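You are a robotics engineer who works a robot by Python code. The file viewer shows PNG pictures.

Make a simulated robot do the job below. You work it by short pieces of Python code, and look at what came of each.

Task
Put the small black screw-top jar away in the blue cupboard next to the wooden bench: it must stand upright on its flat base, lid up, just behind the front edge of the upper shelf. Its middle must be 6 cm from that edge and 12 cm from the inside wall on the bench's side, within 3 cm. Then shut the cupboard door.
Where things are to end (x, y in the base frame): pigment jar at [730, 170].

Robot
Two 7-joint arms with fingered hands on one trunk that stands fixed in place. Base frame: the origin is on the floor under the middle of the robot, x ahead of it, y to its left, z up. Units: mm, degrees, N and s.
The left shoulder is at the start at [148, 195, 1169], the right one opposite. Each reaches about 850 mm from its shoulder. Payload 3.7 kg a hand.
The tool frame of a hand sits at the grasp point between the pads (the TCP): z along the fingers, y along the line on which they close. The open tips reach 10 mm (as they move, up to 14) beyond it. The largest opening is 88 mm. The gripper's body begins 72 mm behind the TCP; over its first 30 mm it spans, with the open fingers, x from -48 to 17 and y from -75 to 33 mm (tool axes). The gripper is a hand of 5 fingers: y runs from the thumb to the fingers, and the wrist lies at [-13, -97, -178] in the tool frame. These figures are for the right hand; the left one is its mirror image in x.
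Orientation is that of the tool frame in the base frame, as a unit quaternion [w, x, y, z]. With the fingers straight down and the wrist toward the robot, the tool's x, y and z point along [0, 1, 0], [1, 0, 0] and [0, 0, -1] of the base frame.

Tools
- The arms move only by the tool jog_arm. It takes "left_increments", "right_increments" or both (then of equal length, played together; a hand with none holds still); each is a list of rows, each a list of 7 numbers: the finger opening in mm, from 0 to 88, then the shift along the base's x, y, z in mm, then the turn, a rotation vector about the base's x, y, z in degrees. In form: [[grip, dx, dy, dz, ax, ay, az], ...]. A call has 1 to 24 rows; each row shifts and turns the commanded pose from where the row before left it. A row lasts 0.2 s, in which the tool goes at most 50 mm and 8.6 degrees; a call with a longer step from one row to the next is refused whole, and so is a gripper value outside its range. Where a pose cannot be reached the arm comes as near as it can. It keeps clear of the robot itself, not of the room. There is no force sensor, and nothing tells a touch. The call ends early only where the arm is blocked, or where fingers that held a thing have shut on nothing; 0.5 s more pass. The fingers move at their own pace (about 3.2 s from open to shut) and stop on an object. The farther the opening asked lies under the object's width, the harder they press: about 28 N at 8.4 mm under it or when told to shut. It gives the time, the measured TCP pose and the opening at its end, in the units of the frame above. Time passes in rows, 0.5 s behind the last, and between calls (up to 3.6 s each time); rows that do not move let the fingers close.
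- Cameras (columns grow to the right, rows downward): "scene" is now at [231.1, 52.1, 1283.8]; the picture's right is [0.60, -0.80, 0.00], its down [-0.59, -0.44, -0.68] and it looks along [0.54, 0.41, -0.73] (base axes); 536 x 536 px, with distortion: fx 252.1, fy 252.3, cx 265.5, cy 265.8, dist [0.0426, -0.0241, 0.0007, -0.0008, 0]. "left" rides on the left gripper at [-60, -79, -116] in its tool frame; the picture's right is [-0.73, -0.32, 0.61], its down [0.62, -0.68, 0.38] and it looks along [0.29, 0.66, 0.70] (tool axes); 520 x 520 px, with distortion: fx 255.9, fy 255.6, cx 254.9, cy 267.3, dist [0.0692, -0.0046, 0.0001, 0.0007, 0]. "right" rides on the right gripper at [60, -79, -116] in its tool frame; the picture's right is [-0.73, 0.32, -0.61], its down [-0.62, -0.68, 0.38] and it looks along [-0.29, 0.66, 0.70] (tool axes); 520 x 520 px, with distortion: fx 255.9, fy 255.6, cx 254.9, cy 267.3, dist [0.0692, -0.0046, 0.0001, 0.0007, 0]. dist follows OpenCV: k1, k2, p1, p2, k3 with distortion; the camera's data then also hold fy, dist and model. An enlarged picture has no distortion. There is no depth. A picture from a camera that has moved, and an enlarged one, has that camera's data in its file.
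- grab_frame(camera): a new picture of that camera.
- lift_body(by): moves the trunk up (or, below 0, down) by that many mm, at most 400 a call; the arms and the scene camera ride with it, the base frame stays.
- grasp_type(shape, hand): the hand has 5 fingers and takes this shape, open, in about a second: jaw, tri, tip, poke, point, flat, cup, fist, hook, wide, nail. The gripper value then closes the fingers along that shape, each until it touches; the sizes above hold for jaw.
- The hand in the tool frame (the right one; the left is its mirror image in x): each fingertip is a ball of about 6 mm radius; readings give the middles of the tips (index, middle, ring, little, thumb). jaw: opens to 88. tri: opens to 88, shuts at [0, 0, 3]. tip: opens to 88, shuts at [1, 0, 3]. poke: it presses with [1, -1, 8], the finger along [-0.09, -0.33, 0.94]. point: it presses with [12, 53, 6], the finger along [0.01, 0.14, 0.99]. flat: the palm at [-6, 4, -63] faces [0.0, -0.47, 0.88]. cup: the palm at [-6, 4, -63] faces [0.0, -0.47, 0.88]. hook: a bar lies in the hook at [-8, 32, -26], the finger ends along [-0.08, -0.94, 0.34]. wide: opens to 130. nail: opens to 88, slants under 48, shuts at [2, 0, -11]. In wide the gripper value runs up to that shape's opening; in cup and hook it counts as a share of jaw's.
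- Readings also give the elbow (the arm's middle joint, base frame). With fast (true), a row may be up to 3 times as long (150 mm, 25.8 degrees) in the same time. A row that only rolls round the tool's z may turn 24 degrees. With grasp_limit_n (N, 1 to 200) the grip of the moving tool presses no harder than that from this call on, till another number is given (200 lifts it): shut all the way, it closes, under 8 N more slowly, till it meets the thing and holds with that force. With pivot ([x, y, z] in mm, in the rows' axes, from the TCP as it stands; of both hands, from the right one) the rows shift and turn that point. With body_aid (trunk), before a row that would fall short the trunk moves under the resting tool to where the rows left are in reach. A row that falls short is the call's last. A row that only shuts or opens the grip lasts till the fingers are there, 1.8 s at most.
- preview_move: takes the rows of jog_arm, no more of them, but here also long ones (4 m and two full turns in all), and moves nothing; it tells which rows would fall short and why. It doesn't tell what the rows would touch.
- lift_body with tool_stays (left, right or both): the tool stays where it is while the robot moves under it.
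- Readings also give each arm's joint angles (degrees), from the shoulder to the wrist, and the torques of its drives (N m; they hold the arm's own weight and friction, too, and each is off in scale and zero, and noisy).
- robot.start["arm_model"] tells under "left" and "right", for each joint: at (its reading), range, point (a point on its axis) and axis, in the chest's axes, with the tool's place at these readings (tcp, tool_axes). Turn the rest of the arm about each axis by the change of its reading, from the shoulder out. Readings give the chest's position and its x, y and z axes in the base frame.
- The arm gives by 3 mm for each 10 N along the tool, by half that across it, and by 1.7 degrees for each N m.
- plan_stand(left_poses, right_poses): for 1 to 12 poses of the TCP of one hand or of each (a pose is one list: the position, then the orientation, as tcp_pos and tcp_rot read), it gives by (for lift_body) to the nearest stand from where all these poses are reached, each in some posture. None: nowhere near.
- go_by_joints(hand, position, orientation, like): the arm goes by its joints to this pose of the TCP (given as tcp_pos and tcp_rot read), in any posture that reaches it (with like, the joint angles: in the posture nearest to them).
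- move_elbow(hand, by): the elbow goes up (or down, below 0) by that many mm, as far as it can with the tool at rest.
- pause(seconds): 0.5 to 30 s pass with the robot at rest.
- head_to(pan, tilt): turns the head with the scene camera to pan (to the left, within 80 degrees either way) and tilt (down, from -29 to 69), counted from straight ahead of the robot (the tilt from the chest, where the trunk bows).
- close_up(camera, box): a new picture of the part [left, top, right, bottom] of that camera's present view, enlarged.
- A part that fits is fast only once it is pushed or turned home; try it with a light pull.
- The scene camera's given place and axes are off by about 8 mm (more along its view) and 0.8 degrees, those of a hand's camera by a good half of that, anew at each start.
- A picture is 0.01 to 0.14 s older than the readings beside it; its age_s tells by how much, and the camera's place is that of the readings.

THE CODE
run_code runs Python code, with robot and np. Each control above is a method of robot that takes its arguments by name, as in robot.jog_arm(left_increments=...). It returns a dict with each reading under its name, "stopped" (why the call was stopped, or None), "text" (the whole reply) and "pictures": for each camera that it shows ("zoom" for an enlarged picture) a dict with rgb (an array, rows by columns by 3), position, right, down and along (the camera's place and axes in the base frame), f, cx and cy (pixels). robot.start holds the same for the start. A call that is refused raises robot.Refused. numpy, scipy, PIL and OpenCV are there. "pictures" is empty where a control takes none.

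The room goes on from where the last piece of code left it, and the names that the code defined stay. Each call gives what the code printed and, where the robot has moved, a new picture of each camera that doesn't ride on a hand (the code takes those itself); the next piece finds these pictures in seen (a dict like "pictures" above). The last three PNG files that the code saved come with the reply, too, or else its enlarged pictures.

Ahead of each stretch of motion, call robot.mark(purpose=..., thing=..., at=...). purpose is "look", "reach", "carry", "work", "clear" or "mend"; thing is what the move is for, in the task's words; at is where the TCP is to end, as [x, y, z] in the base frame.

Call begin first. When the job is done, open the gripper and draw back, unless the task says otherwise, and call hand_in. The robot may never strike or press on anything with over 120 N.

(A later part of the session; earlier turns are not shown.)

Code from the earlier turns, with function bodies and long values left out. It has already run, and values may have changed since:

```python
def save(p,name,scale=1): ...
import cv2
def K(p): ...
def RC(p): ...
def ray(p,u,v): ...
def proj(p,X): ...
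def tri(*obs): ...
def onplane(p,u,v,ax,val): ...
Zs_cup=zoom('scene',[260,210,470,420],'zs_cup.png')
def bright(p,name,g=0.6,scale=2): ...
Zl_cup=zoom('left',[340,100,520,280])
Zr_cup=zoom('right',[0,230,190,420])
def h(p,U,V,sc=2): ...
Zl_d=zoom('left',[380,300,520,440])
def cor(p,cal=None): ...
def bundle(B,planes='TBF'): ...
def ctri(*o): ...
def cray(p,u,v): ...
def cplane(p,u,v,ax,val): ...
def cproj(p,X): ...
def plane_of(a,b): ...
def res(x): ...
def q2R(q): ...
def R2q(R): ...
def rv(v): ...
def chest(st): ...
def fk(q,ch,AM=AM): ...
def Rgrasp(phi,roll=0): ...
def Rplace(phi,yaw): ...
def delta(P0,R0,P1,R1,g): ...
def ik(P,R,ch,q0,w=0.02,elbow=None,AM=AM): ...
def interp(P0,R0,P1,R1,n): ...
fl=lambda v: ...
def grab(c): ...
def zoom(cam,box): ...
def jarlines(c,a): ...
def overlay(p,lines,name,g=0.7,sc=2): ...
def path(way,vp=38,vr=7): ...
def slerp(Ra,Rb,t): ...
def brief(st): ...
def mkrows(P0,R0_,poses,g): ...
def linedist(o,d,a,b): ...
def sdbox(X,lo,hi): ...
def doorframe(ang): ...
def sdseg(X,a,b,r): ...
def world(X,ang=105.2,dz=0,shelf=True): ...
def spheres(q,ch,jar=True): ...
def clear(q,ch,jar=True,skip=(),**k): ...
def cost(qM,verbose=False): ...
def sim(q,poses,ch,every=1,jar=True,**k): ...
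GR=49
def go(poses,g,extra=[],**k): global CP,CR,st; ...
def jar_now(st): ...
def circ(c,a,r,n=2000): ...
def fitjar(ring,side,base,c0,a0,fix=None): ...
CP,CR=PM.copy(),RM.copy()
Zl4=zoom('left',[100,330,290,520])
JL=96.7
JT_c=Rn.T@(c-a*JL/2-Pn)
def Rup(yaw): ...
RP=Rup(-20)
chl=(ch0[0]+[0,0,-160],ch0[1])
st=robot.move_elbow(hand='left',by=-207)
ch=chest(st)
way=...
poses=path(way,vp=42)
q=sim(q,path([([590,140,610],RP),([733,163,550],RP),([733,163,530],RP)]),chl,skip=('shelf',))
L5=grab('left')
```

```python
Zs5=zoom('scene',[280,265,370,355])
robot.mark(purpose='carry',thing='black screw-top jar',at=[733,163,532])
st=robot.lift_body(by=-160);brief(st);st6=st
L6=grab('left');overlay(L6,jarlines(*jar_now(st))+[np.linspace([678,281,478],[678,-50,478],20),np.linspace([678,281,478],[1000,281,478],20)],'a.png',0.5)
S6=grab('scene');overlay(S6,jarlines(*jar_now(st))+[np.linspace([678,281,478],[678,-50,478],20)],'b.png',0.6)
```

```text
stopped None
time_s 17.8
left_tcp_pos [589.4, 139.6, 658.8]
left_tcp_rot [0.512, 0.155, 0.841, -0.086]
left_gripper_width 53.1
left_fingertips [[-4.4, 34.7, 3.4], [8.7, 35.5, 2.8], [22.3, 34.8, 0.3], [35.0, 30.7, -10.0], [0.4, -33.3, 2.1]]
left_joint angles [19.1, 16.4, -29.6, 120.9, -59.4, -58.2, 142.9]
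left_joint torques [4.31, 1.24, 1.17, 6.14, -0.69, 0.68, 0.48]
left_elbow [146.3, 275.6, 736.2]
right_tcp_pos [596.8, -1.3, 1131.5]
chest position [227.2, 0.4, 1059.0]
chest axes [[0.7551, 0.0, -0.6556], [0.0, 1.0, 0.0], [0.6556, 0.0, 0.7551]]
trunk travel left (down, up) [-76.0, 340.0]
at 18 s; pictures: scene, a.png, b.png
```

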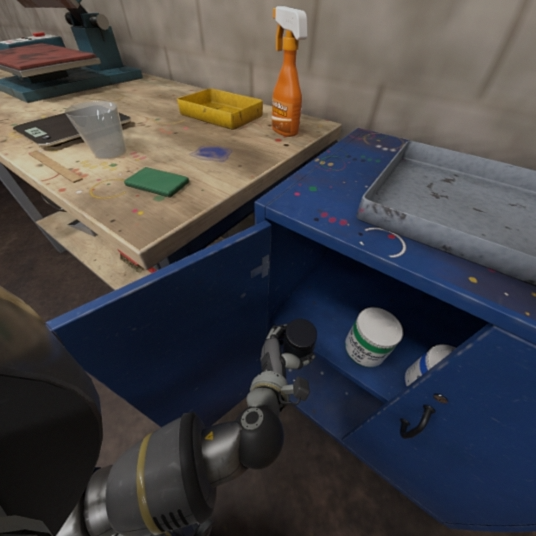

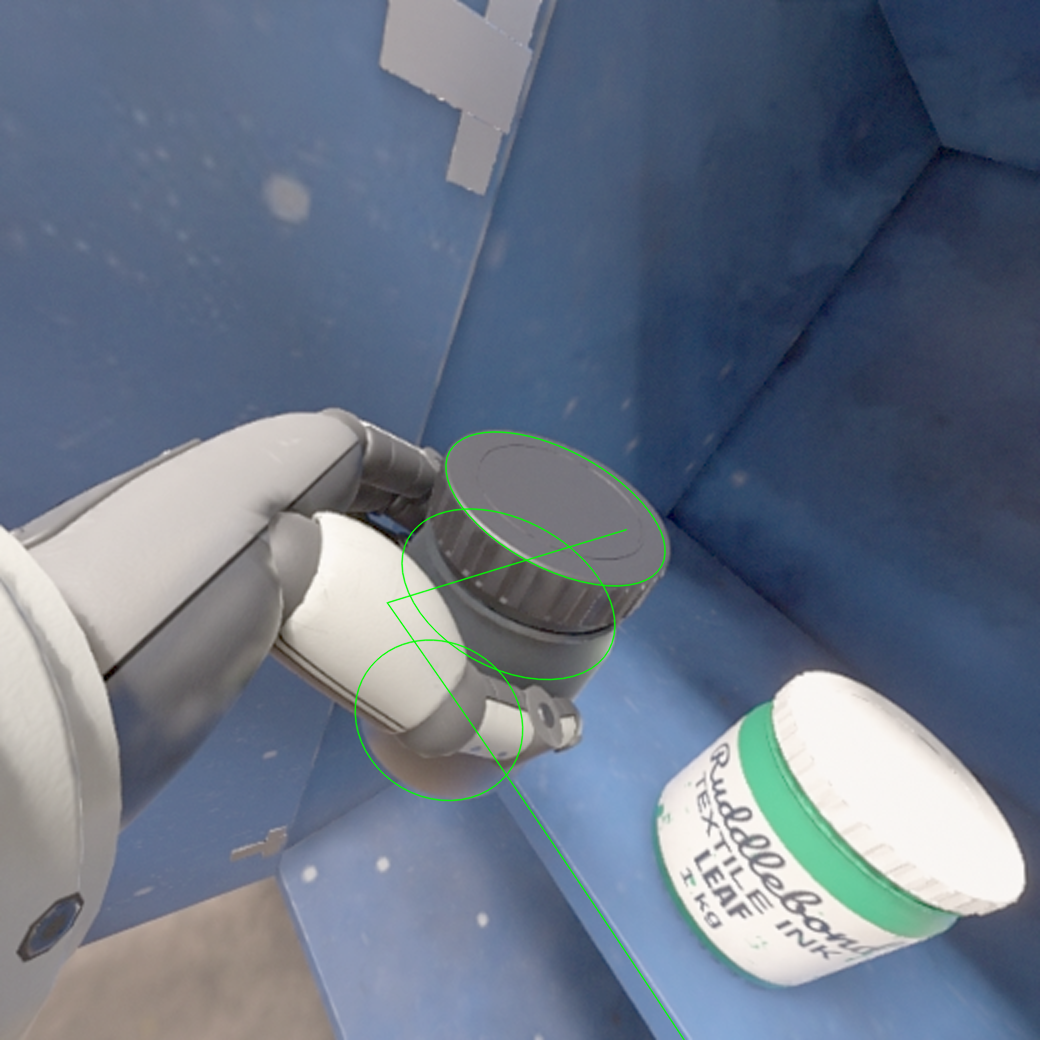

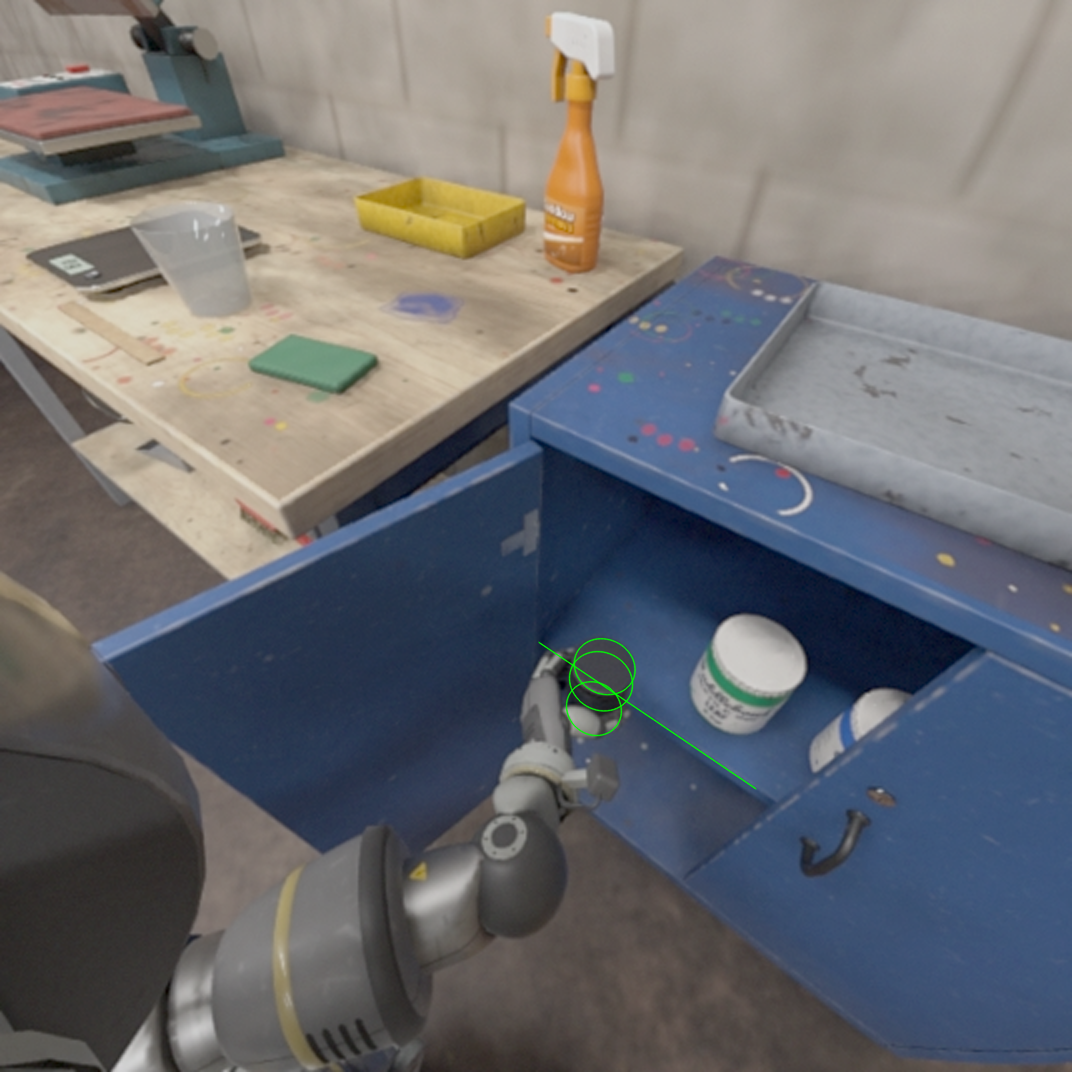

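```python
print(st['text'])
pl=[plane_of(h(Zs_cup,152,549),h(Zs_cup,638,860)),plane_of(h(Zl_cup,541,950),h(Zl_cup,1039,613)),plane_of(h(Zr_cup,0,458),h(Zr_cup,645,823)),plane_of(h(Zl4,262,552),h(Zl4,541,1039)),plane_of(h(L6,515,783),h(L6,688,1039))]
for y in [280,170,0]:
    A=np.array([[n[0],n[2]] for n,d in pl]);b=np.array([d-n[1]*y for n,d in pl])
    x,rr,_,_=np.linalg.lstsq(A,b,rcond=None);print(y,x,(A@x-b).round(1))
print('back corners',cplane(*h(L6,672,515),1,281),cplane(*h(L6,941,147),1,281))
CP=np.array([590,140,659.]);ch=chest(st)
JT=np.array([735,164,478+JL/2]);PT=JT-RP@JT_c;print('TCP target',PT)
poses=path([(CP,RP),([680,150,585],RP),([722,159,560],RP),(PT+[0,0,15],RP)],vp=32)
q=sim(np.array(st['left_joint angles']),poses+[(PT,RP)],ch,skip=('shelf',))
print(robot.preview_move(left_increments=mkrows(CP,CR,poses+[(PT,RP)],GR))['text'])
```

```text
time_s: 17.8
left_tcp_pos: [589.4, 139.6, 658.8]
left_tcp_rot: [0.512, 0.155, 0.841, -0.086]
left_gripper_width: 53.1
left_shape: jaw
left_fingertips: [[-4.4, 34.7, 3.4], [8.7, 35.5, 2.8], [22.3, 34.8, 0.3], [35.0, 30.7, -10.0], [0.4, -33.3, 2.1]]
left_joint angles: [19.1, 16.4, -29.6, 120.9, -59.4, -58.2, 142.9]
left_joint torques: [4.31, 1.24, 1.17, 6.14, -0.69, 0.68, 0.48]
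left_elbow: [146.3, 275.6, 736.2]
left hand out of reach, approached as far as the arm can: row 1 (row 1: the arm would meet the robot's body; short by 46.0 mm and 0.0 degrees)
right_tcp_pos: [596.8, -1.3, 1131.5]
right_tcp_rot: [0.002, 0.708, 0.707, 0.001]
right_gripper_width: 88.0
right_shape: jaw
right_fingertips: [[5.7, 49.3, 2.8], [-8.5, 49.7, 3.0], [-23.0, 50.7, -0.1], [-36.0, 47.7, -16.3], [0.1, -50.0, 1.4]]
right_joint angles: [151.9, 21.1, -62.3, 111.7, -97.1, 115.4, -94.6]
right_joint torques: [12.19, 0.59, 5.6, -3.04, -0.38, -0.21, 0.02]
right_elbow: [537.6, -292.0, 1171.4]
trunk travel left (down, up): [-76.0, 340.0]
chest position: [227.2, 0.4, 1059.0]
chest axes: [[0.7551, 0.0, -0.6556], [0.0, 1.0, 0.0], [0.6556, 0.0, 0.7551]]
head pan, tilt: [36.9, 47.1]
280 [680.74160154 476.80006481] [ 0.6 -0.6  0.   0.1 -0.2]
170 [680.42575785 477.28957991] [ 0.3 -0.2  0.1 -0.1 -0.1]
0 [679.93763577 478.04610326] [-0.3  0.4  0.2 -0.4  0.1]
back corners [1108.   281.   478.5] [1095.6  281.   871.9]
TCP target [736.64580278 160.94535065 531.76745412]
[612. 142. 640.] [ 22.  16. -29. 116. -59. -56. 145.] 0.0 [164. 271. 730.] (56.82, 'door', 14)
[635. 145. 622.] [ 26.  15. -28. 110. -58. -54. 147.] 0.0 [184. 266. 725.] (48.51, 'door', 14)
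[658. 148. 604.] [ 30.  14. -28. 103. -59. -52. 149.] 0.0 [204. 261. 721.] (41.3, 'door', 14)
[680. 150. 585.] [ 33.  13. -28.  97. -59. -49. 152.] 0.0 [225. 256. 718.] (39.56, 'door', 12)
[701. 154. 572.] [ 37.  12. -27.  91. -60. -47. 154.] 0.0 [245. 252. 717.] (34.94, 'door', 12)
[722. 159. 560.] [ 40.  11. -27.  85. -61. -45. 156.] 0.0 [266. 248. 717.] (36.83, 'door', 12)
[737. 161. 547.] [ 43.  10. -27.  79. -62. -43. 160.] 0.0 [282. 243. 718.] (34.75, 'tub', 17)
[737. 161. 532.] [ 44.  10. -28.  75. -66. -42. 164.] 0.0 [287. 239. 718.] (34.75, 'tub', 17)
every row is in reach
left fingertips at the last pose, as now bent (base frame): [[753.0, 192.0, 532.0], [748.0, 195.0, 519.0], [739.0, 197.0, 508.0], [724.0, 199.0, 502.0], [727.0, 129.0, 527.0]]
at 18 s; pictures: scene
```

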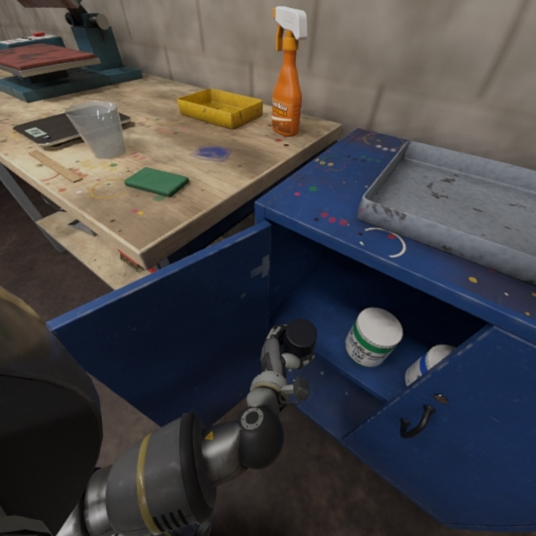

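```python
JT=np.array([736,165,478+JL/2]);PT=JT-RP@JT_c
poses=path([(CP,RP),([680,150,585],RP),([724,159,558],RP),(PT+[0,0,12],RP)],vp=32)
robot.mark(purpose='carry',thing='black screw-top jar',at=fl(PT))
go(poses,GR);st7=st
L7=grab('left');overlay(L7,jarlines(*jar_now(st))+[np.linspace([680,281,478],[680,0,478],20),circ(np.array([736,165,478.]),np.array([0,0,1.]),31,50)],'a.png',0.6)
Zl7=zoom('left',[160,200,370,410]);overlay(Zl7,[],'b.png',0.6)
S7=grab('scene');uv=cproj(S7,jar_now(st)[0])[0]
Zs7=zoom('scene',[uv[0]-50,uv[1]-45,uv[0]+50,uv[1]+55]);overlay(Zs7,jarlines(*jar_now(st))[2:]+[np.linspace([680,281,478],[680,0,478],20)],'c.png',0.55)
print(jar_now(st))
```

```text
stopped None
time_s 19.6
left_tcp_pos [739.1, 160.5, 539.4]
left_tcp_rot [0.512, 0.154, 0.84, -0.088]
left_gripper_width 53.0
left_fingertips [[-4.4, 34.7, 3.4], [8.7, 35.5, 2.8], [22.3, 34.8, 0.3], [35.0, 30.7, -10.0], [0.9, -32.4, 2.5]]
left_joint angles [44.0, 10.1, -27.2, 76.7, -64.2, -42.4, 161.5]
left_joint torques [10.03, 1.65, 1.97, 5.92, -0.57, 0.25, 0.4]
left_elbow [286.3, 240.6, 719.8]
right_tcp_pos [597.8, -2.2, 1126.9]
chest position [227.1, 1.2, 1058.9]
chest axes [[0.7539, 0.0, -0.657], [0.0, 1.0, 0.0], [0.657, 0.0, 0.7539]]
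trunk travel left (down, up) [-76.0, 340.0]
(array([737.47851887, 163.56448088, 533.98076439]), array([-2.61166472e-03, -8.07160325e-04,  9.99996264e-01]))
at 20 s; pictures: scene, a.png, b.png, c.png
```

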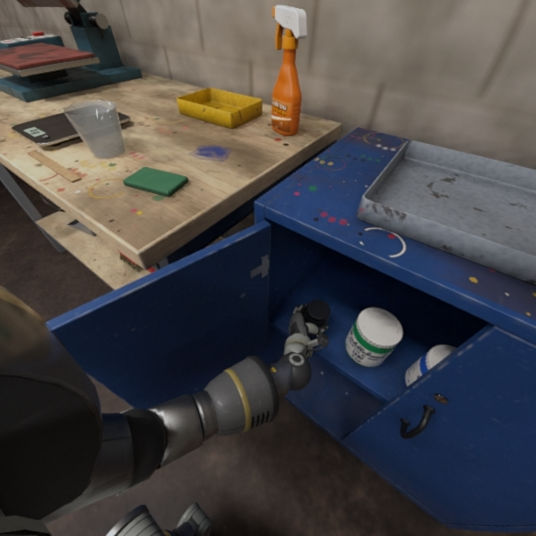

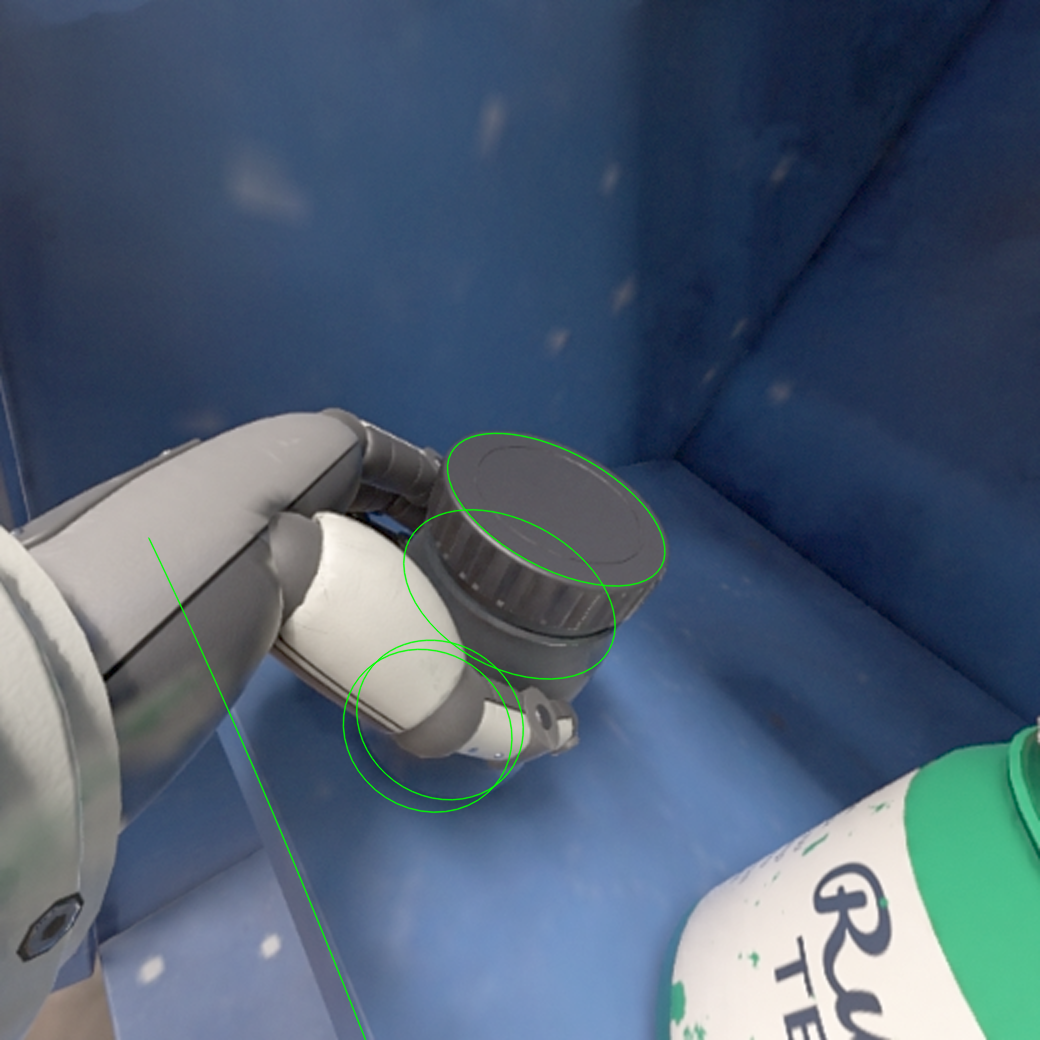

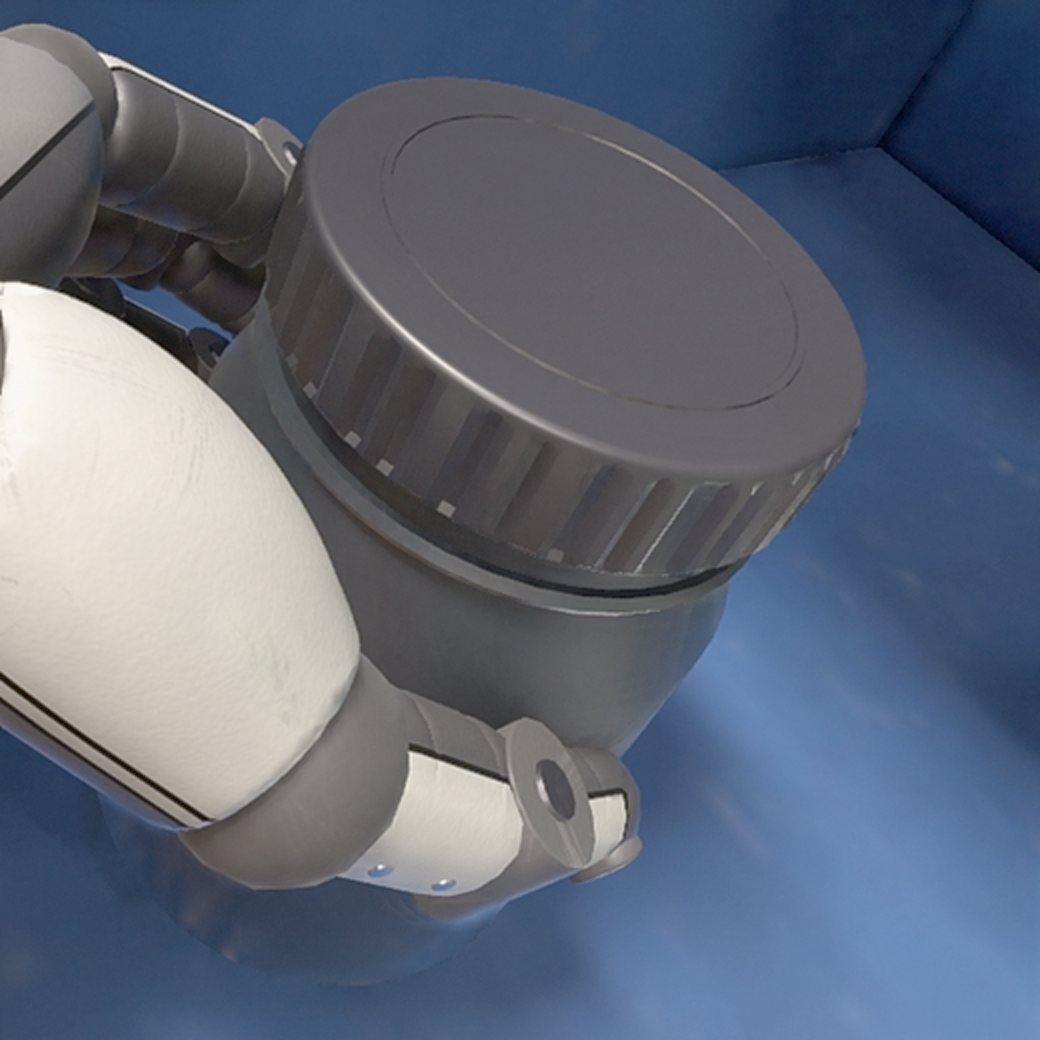

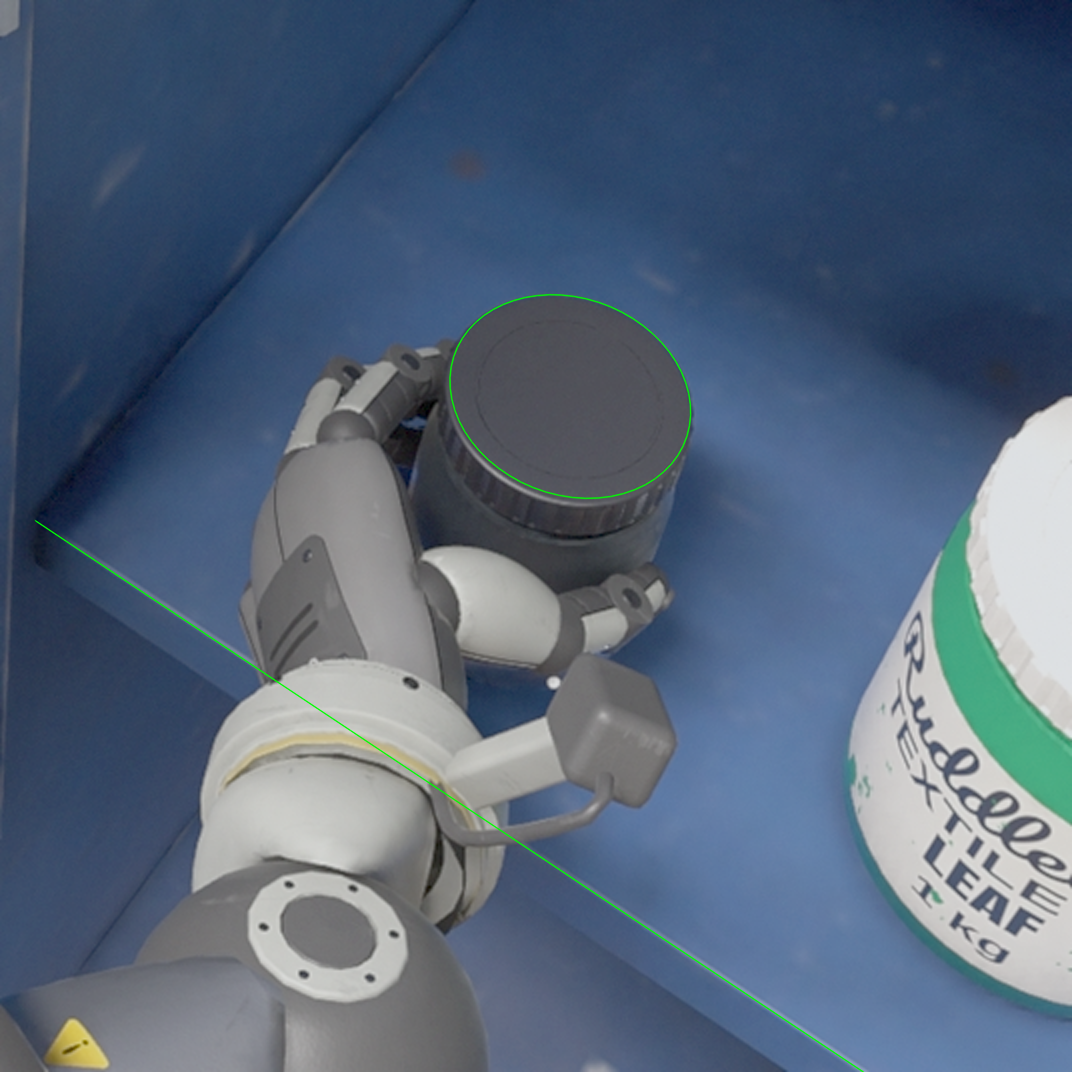

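```python
print('back corner',cplane(*h(Zl7,880,149),1,281))
robot.mark(purpose='carry',thing='black screw-top jar',at=fl(PT))
P0=CP.copy()
go([(P0+[-.5,.5,-5.5],RP),(P0+[-1,1,-9],RP)],GR);st8=st
Zl8=zoom('left',[160,200,370,410]);overlay(Zl8,[],'b.png',0.6)
print(jar_now(st))
def shift(A,Bp,box):
    g=lambda p:cv2.cvtColor(np.asarray(p['rgb']).astype(np.uint8),cv2.COLOR_RGB2GRAY).astype(np.float32)
    a,b=g(A),g(Bp);x0,y0,x1,y1=box;m=15
    r=cv2.matchTemplate(b[y0-m:y1+m,x0-m:x1+m],a[y0:y1,x0:x1],cv2.TM_CCOEFF_NORMED);_,v,_,l=cv2.minMaxLoc(r);return l[0]-m,l[1]-m,round(v,2)
print(shift(Zl7,Zl8,[170,60,400,300]))
```

```text
back corner [1099.3  281.   477. ]
stopped None
time_s 20.3
left_tcp_pos [737.4, 162.4, 533.9]
left_tcp_rot [0.513, 0.155, 0.84, -0.085]
left_gripper_width 53.0
left_fingertips [[-4.4, 34.7, 3.4], [8.7, 35.5, 2.8], [22.0, 34.7, -2.0], [35.0, 30.7, -10.0], [-0.9, -33.9, 1.8]]
left_joint angles [44.2, 10.0, -27.2, 75.1, -65.9, -41.9, 163.6]
left_joint torques [6.94, 1.19, 0.93, 2.66, 0.07, 0.28, 0.31]
left_elbow [286.6, 237.1, 717.5]
right_tcp_pos [597.5, -2.1, 1126.7]
chest position [226.6, 1.1, 1059.2]
chest axes [[0.7546, 0.0001, -0.6562], [0.0, 1.0, 0.0001], [0.6562, -0.0001, 0.7546]]
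trunk travel left (down, up) [-76.0, 340.0]
(array([735.78874243, 165.49311272, 528.49399765]), array([-0.00538692, -0.00657159,  0.9999639 ]))
(13, -11, 0.87)
at 20 s; pictures: scene, b.png
```

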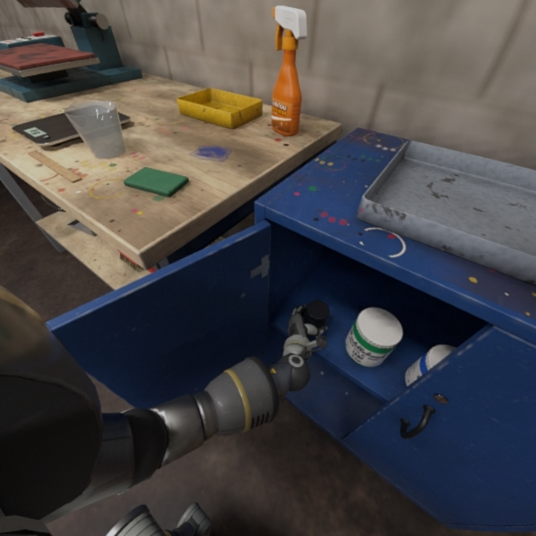

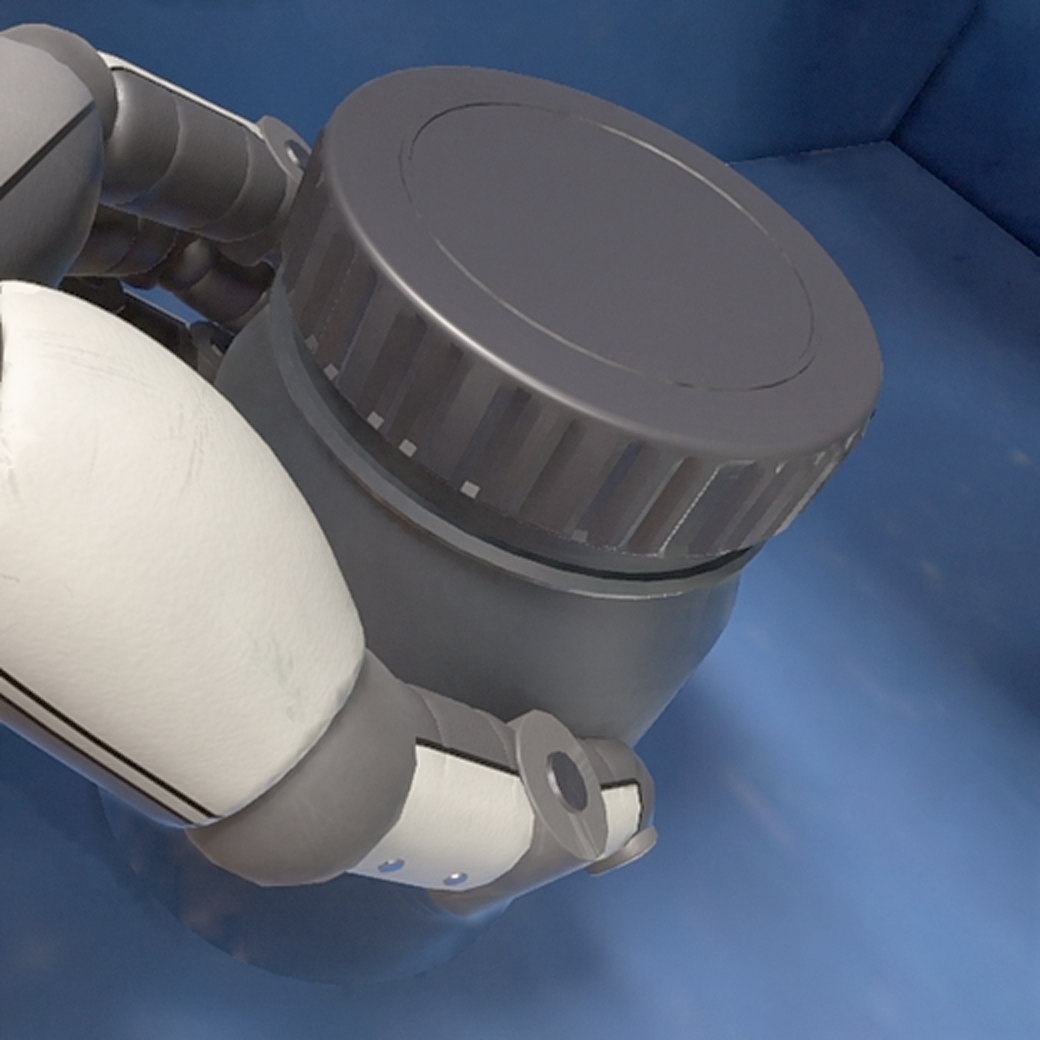

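```python
CP=np.array([737.5,162,530.5]);P0=CP.copy();ch=chest(st)
poses=[(P0+d,RP) for d in np.array([[-10,3.5,10],[-32,10,30],[-62,13,55],[-95,5,85],[-128,-8,120],[-155,-15,155]])]
q=sim(np.array(st['left_joint angles']),poses,ch,jar=False)
rows=[[70,0,0,0,0,0,0],[88,0,0,0,0,0,0]]+mkrows(CP,CR,poses,88)
pv=robot.preview_move(left_increments=rows)['text'];print(pv)
if 'every row' in pv:
    rows=rows[1:]
    robot.mark(purpose='clear',thing='black screw-top jar',at=fl(poses[-1][0]))
    st=robot.jog_arm(left_increments=rows);brief(st);CP=poses[-1][0].copy()
    JF=np.array([736,165,480+JL/2]);UP=np.array([0,0,1.])
    L9=grab('left');overlay(L9,jarlines(JF,UP),'a.png',0.6)
    Zs9=zoom('scene',[uv[0]-50,uv[1]-45,uv[0]+50,uv[1]+55]);overlay(Zs9,jarlines(JF,UP)+[np.linspace([680,281,478],[680,0,478],20),np.linspace([680,281,478],[900,281,478],20)],'c.png',0.55)
```

```text
[728. 166. 540.] [ 42.  11. -27.  79. -64. -43. 161.] 0.0 [275. 245. 717.] (29.6, 'shelf', 16)
[706. 172. 560.] [ 38.  13. -26.  88. -60. -45. 156.] 0.0 [249. 260. 718.] (18.74, 'door', 12)
[676. 175. 586.] [ 32.  16. -26.  98. -57. -48. 152.] 0.0 [219. 274. 722.] (16.14, 'door', 12)
[642. 167. 616.] [ 27.  17. -27. 108. -56. -52. 148.] 0.0 [188. 281. 727.] (25.31, 'door', 14)
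[610. 154. 650.] [ 22.  17. -28. 118. -57. -57. 143.] 0.0 [161. 283. 734.] (46.51, 'door', 14)
[582. 147. 686.] [ 18.  18. -29. 127. -57. -61. 139.] 0.0 [140. 284. 740.] (60.34, 'door', 14)
every row is in reach
left fingertips at the last pose, as now bent (base frame): [[598.0, 179.0, 690.0], [593.0, 182.0, 677.0], [583.0, 185.0, 668.0], [569.0, 186.0, 660.0], [572.0, 116.0, 686.0]]
stopped None
time_s 23.6
left_tcp_pos [584.5, 147.3, 685.7]
left_tcp_rot [0.51, 0.154, 0.842, -0.087]
left_gripper_width 86.9
left_fingertips [[-6.4, 47.9, 3.1], [8.3, 50.4, 2.7], [23.7, 49.9, -0.2], [36.1, 48.1, -15.7], [0.6, -49.3, 0.8]]
left_joint angles [18.2, 18.0, -29.0, 127.4, -56.1, -61.2, 138.3]
left_joint torques [3.74, 1.52, 1.15, 5.76, -0.78, 0.69, 0.46]
left_elbow [141.3, 286.6, 740.8]
right_tcp_pos [597.8, -2.0, 1126.7]
chest position [227.0, 1.2, 1059.1]
chest axes [[0.7543, 0.0, -0.6565], [0.0, 1.0, 0.0], [0.6565, 0.0, 0.7543]]
trunk travel left (down, up) [-76.0, 340.0]
at 24 s; pictures: scene, a.png, c.png
```

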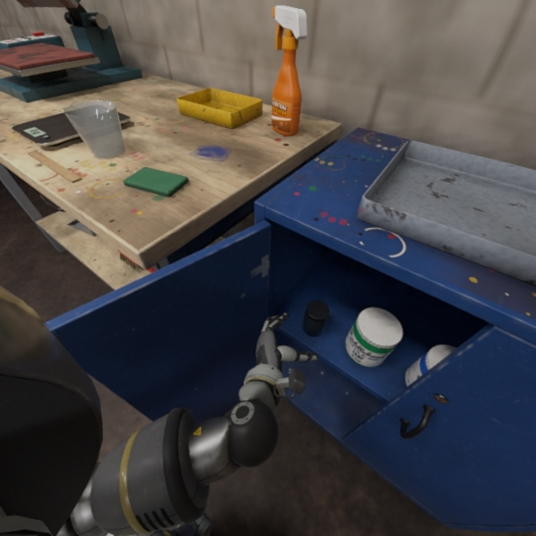

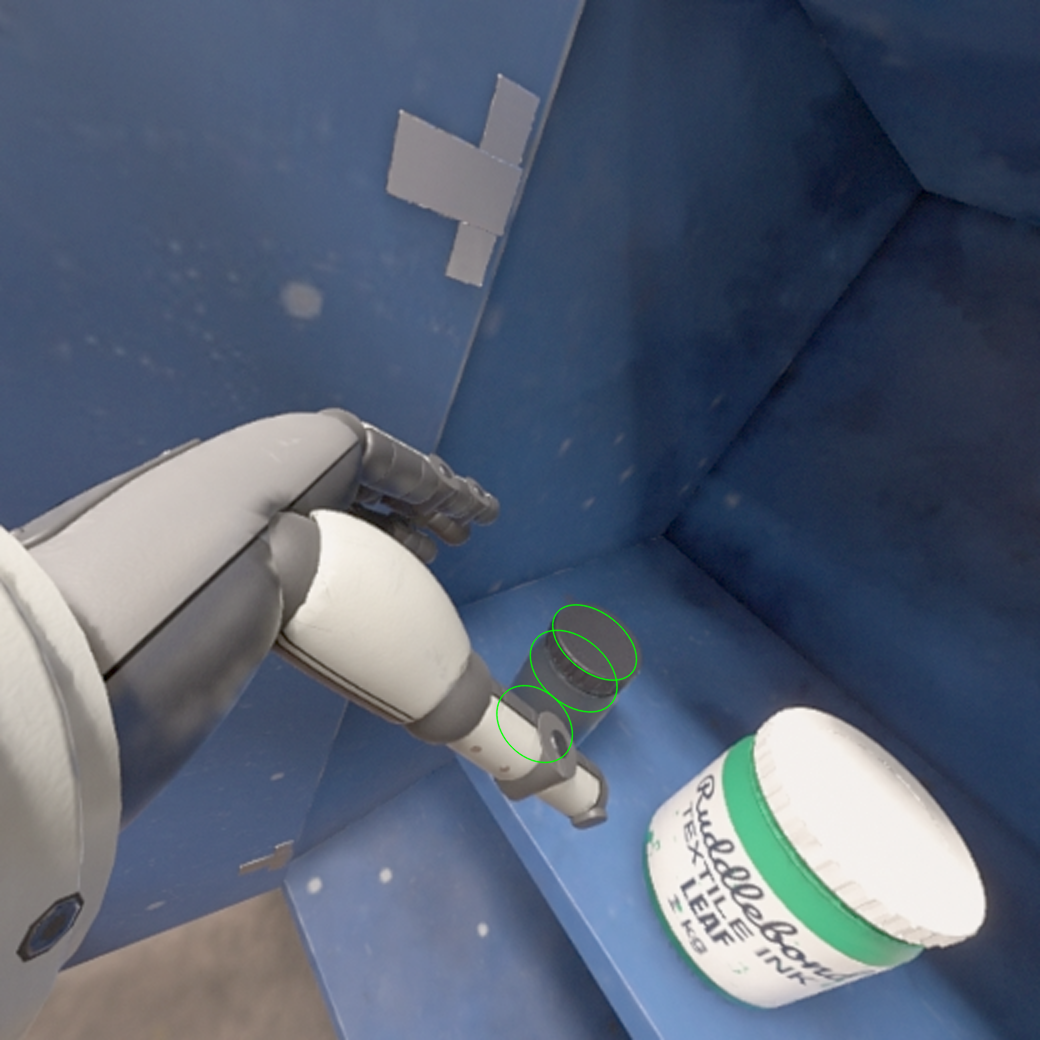

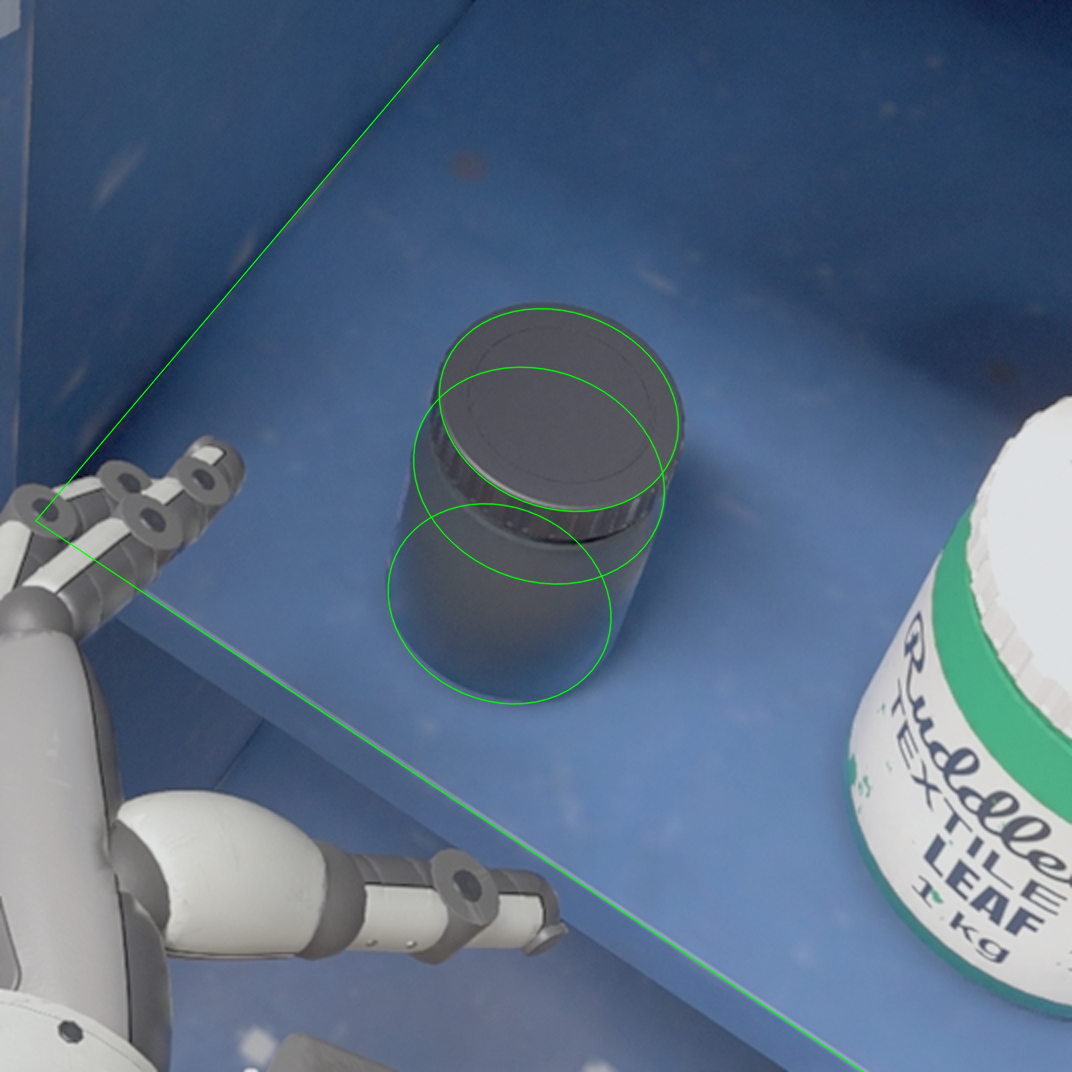

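```python
print('lid',ctri(h(Zs9,562,404),h(L9,598,640)))
S9=grab('scene')
print('door tip',[cplane(*h(Zl_d,*q),2,871) for q in [(1017,787),(901,803)]],[cplane(*h(Zl_cup,*q),2,871) for q in [(352,641),(302,664)]])
print('door now',ctri(h(S6,92,646),h(Zl_d,901,803)))
HINGE=np.array([648,280.,0])
def Rdoor(yaw,pitch,roll=0): return Rplace(pitch,yaw)@rv([0,0,roll])
TIPS=np.array([[-5,14,4],[9,14,4],[23,14,1],[0,-15,3]],float)
def doorpose(ang,r=305,z=825,gap=0,y0=-70,y1=-20,pitch=48,roll=0):
    t=np.clip(ang/105,0,1);R=Rdoor(y1+(y0-y1)*t,pitch-8*(1-t),roll);u,n=doorframe(ang)
    lead=max(-(TIPS@R.T)@n)+6.5
    P=HINGE+u*r+n*(lead+gap);P[2]=z;return P,R
qn=np.array(st['left_joint angles'])
for cz,cx,cp in [(1240,75,8),(1300,40,0)]:
    print('chest',cz)
    che=(np.array([cx,0,cz*1.]),rv([0,cp,0]));P1=CP+[0,0,cz-1059]
    q=qn
    for t in np.linspace(0.2,1,5):
        cht=(chest(st)[0]*(1-t)+che[0]*t,rv([0,41*(1-t)+cp*t,0]));q,e,pts=ik(CP*(1-t)+P1*t,RP,cht,q)
    print(q.round(),pts[3].round(),clear(q,che,False))
    Pd,Rd=doorpose(105,gap=25)
    q=sim(q,path([(P1,RP),([500,250,945],slerp(RP,Rd,.4)),([380,370,935],slerp(RP,Rd,.9)),(Pd+[0,8,60],Rd),(Pd,Rd)],vp=45),che,jar=False)
    for ang in range(105,-1,-15):
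        q=sim(q,[doorpose(ang)],che,jar=False,ang=ang,skip=('door',))
```

```text
lid (array([736.5, 163.7, 578.1]), [0.6, 0.6])
door tip [array([310.1, 353.4, 871. ]), array([314.5, 368.7, 871. ])] [array([641.3, 263.7, 871. ]), array([646.3, 279.5, 871. ])]
door now (array([318.6, 368.9, 866.5]), [4.0, 4.0])
chest 1240
[ 11.  17. -31. 106. -43. -61. 138.] [136. 278. 916.] (34.52, 'top', 15)
[562. 173. 886.] [  8.  25. -29. 115. -34. -61. 133.] 0.0 [120. 325. 930.] (38.83, 'door', 14)
[541. 198. 906.] [  5.  35. -27. 122. -26. -60. 130.] 0.0 [107. 373. 955.] (25.24, 'door', 14)
[521. 224. 925.] [  1.  45. -23. 128. -17. -58. 129.] 0.0 [ 94. 422. 992.] (27.53, 'door', 16)
[500. 250. 945.] [ -5.  56. -17. 133. -10. -54. 130.] 0.0 [  81.  467. 1044.] (38.64, 'bench', 14)
[470. 280. 942.] [-21.  67.  -4. 134.  -7. -42. 134.] 0.0 [  55.  499. 1105.] (24.11, 'bench', 16)
[440. 310. 940.] [-44.  68.  18. 133.  -1. -29. 127.] 0.0 [  19.  506. 1142.] (12.71, 'bench', 16)
[410. 340. 938.] [-66.  68.  37. 130.   6. -16. 119.] 0.0 [  -4.  510. 1183.] (10.67, 'bench', 16)
[380. 370. 935.] [-66.  59.  43. 126.  73. -14.  45.] 0.1 [ -46.  491. 1174.] (23.61, 'bench', 16)
[372. 389. 910.] [-58.  56.  38. 120.  93. -20.  19.] 0.0 [ -54.  480. 1146.] (19.58, 'bench', 15)
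[364. 407. 885.] [-51.  52.  35. 114. 102. -27.   4.] 0.0 [ -58.  468. 1119.] (14.45, 'door', 17)
[364. 403. 855.] [-47.  51.  28. 110. 102. -25.  -0.] 0.0 [ -53.  461. 1100.] (7.45, 'door', 17)
[364. 399. 825.] [-42.  48.  23. 106. 102. -25.  -5.] 0.0 [ -48.  452. 1079.] (3.59, 'door', 17)
[358. 375. 825.] [-44.  49.  21. 111.  97. -21.   1.] 0.0 [ -53.  454. 1086.] (33.64, 'bench', 15)
[343. 295. 825.] [-38.  23.  21. 124.  59. -33.  23.] 0.0 [-103.  337. 1009.] (57.51, 'bench', 15)
[350. 214. 825.] [-34.   1.  15. 131.  35. -39.  28.] 0.0 [-107.  210.  971.] (92.99, 'bench', 14)
[378. 138. 825.] [-31. -19.   7. 131.  16. -38.  27.] 0.0 [-79.  89. 972.] (144.22, 'bench', 14)
[424.  73. 825.] [-26. -23.  -6. 124. -18. -33.  55.] 0.0 [-49.  62. 967.] (173.16, 'handle', 16)
[484.  23. 825.] [-14. -23. -15. 111. -48. -39.  87.] 0.0 [  7.  58. 945.] (130.96, 'top', 15)
[554. -11. 825.] [  1. -23. -18.  95. -62. -48. 108.] 0.0 [ 88.  56. 933.] (71.96, 'top', 15)
[631. -25. 825.] [ 19. -23. -18.  74. -67. -55. 125.] 0.0 [180.  57. 945.] (18.27, 'rdoor', 17)
chest 1300
[  8.  16. -32.  99. -41. -60. 139.] [133. 274. 984.] (42.0, 'top', 15)
[562. 173. 931.] [  5.  24. -31. 106. -34. -58. 135.] 0.0 [114. 318. 994.] (57.21, 'door', 14)
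[541. 198. 936.] [  2.  33. -30. 112. -27. -55. 133.] 0.0 [  97.  362. 1013.] (46.9, 'door', 16)
[521. 224. 940.] [ -1.  42. -28. 116. -21. -51. 132.] 0.0 [  81.  405. 1041.] (41.05, 'door', 16)
[500. 250. 945.] [ -5.  51. -26. 119. -16. -46. 133.] 0.0 [  67.  444. 1077.] (38.64, 'bench', 14)
[470. 280. 942.] [-13.  61. -22. 120. -14. -37. 136.] 0.0 [  49.  481. 1127.] (24.11, 'bench', 16)
[440. 310. 940.] [-25.  70. -14. 120. -16. -27. 141.] 0.0 [  35.  505. 1177.] (12.71, 'bench', 16)
[410. 340. 938.] [-45.  73.   4. 118. -18. -16. 141.] 0.0 [  14.  514. 1211.] (10.67, 'bench', 16)
[380. 370. 935.] [-63.  73.  21. 115. -18.  -4. 139.] 0.0 [  -4.  517. 1236.] (23.61, 'bench', 16)
[372. 389. 910.] [-57.  71.  15. 109. -20.   3. 137.] 0.0 [  -7.  513. 1222.] (19.59, 'bench', 15)
[364. 407. 885.] [-51.  70.   9. 102. -21.   9. 134.] 0.0 [  -6.  509. 1207.] (14.46, 'door', 17)
[364. 403. 855.] [-41.  66.  -0.  97. -23.  10. 133.] 0.0 [  -5.  500. 1180.] (7.45, 'door', 17)
[364. 399. 825.] [-34.  62.  -7.  92. -26.  12. 131.] 0.0 [  -2.  488. 1153.] (3.59, 'door', 17)
[358. 375. 825.] [-35.  62.  -8.  97. -26.   8. 131.] 0.0 [  -8.  487. 1152.] (33.64, 'bench', 15)
[343. 295. 825.] [-37.  55. -12. 110. -27. -11. 129.] 0.0 [ -33.  465. 1127.] (57.51, 'bench', 15)
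[350. 214. 825.] [-31.  44. -21. 117. -28. -28. 123.] 0.0 [ -41.  420. 1074.] (92.99, 'bench', 14)
[378. 138. 825.] [-23.  29. -28. 116. -33. -40. 118.] 0.0 [ -31.  345. 1015.] (144.22, 'bench', 14)
[424.  73. 825.] [-15.  14. -32. 108. -41. -48. 117.] 0.0 [  1. 260. 978.] (173.16, 'handle', 16)
[484.  23. 825.] [ -5.   1. -32.  95. -49. -52. 122.] 0.0 [ 54. 187. 966.] (130.97, 'top', 15)
[554. -11. 825.] [  7.  -8. -31.  77. -56. -55. 131.] 0.0 [126. 132. 979.] (71.96, 'top', 15)
[631. -25. 825.] [ 24. -15. -29.  50. -61. -56. 147.] 0.0 [ 215.   93. 1022.] (18.27, 'rdoor', 17)
at 24 s; pictures: none, as the robot has not moved
```

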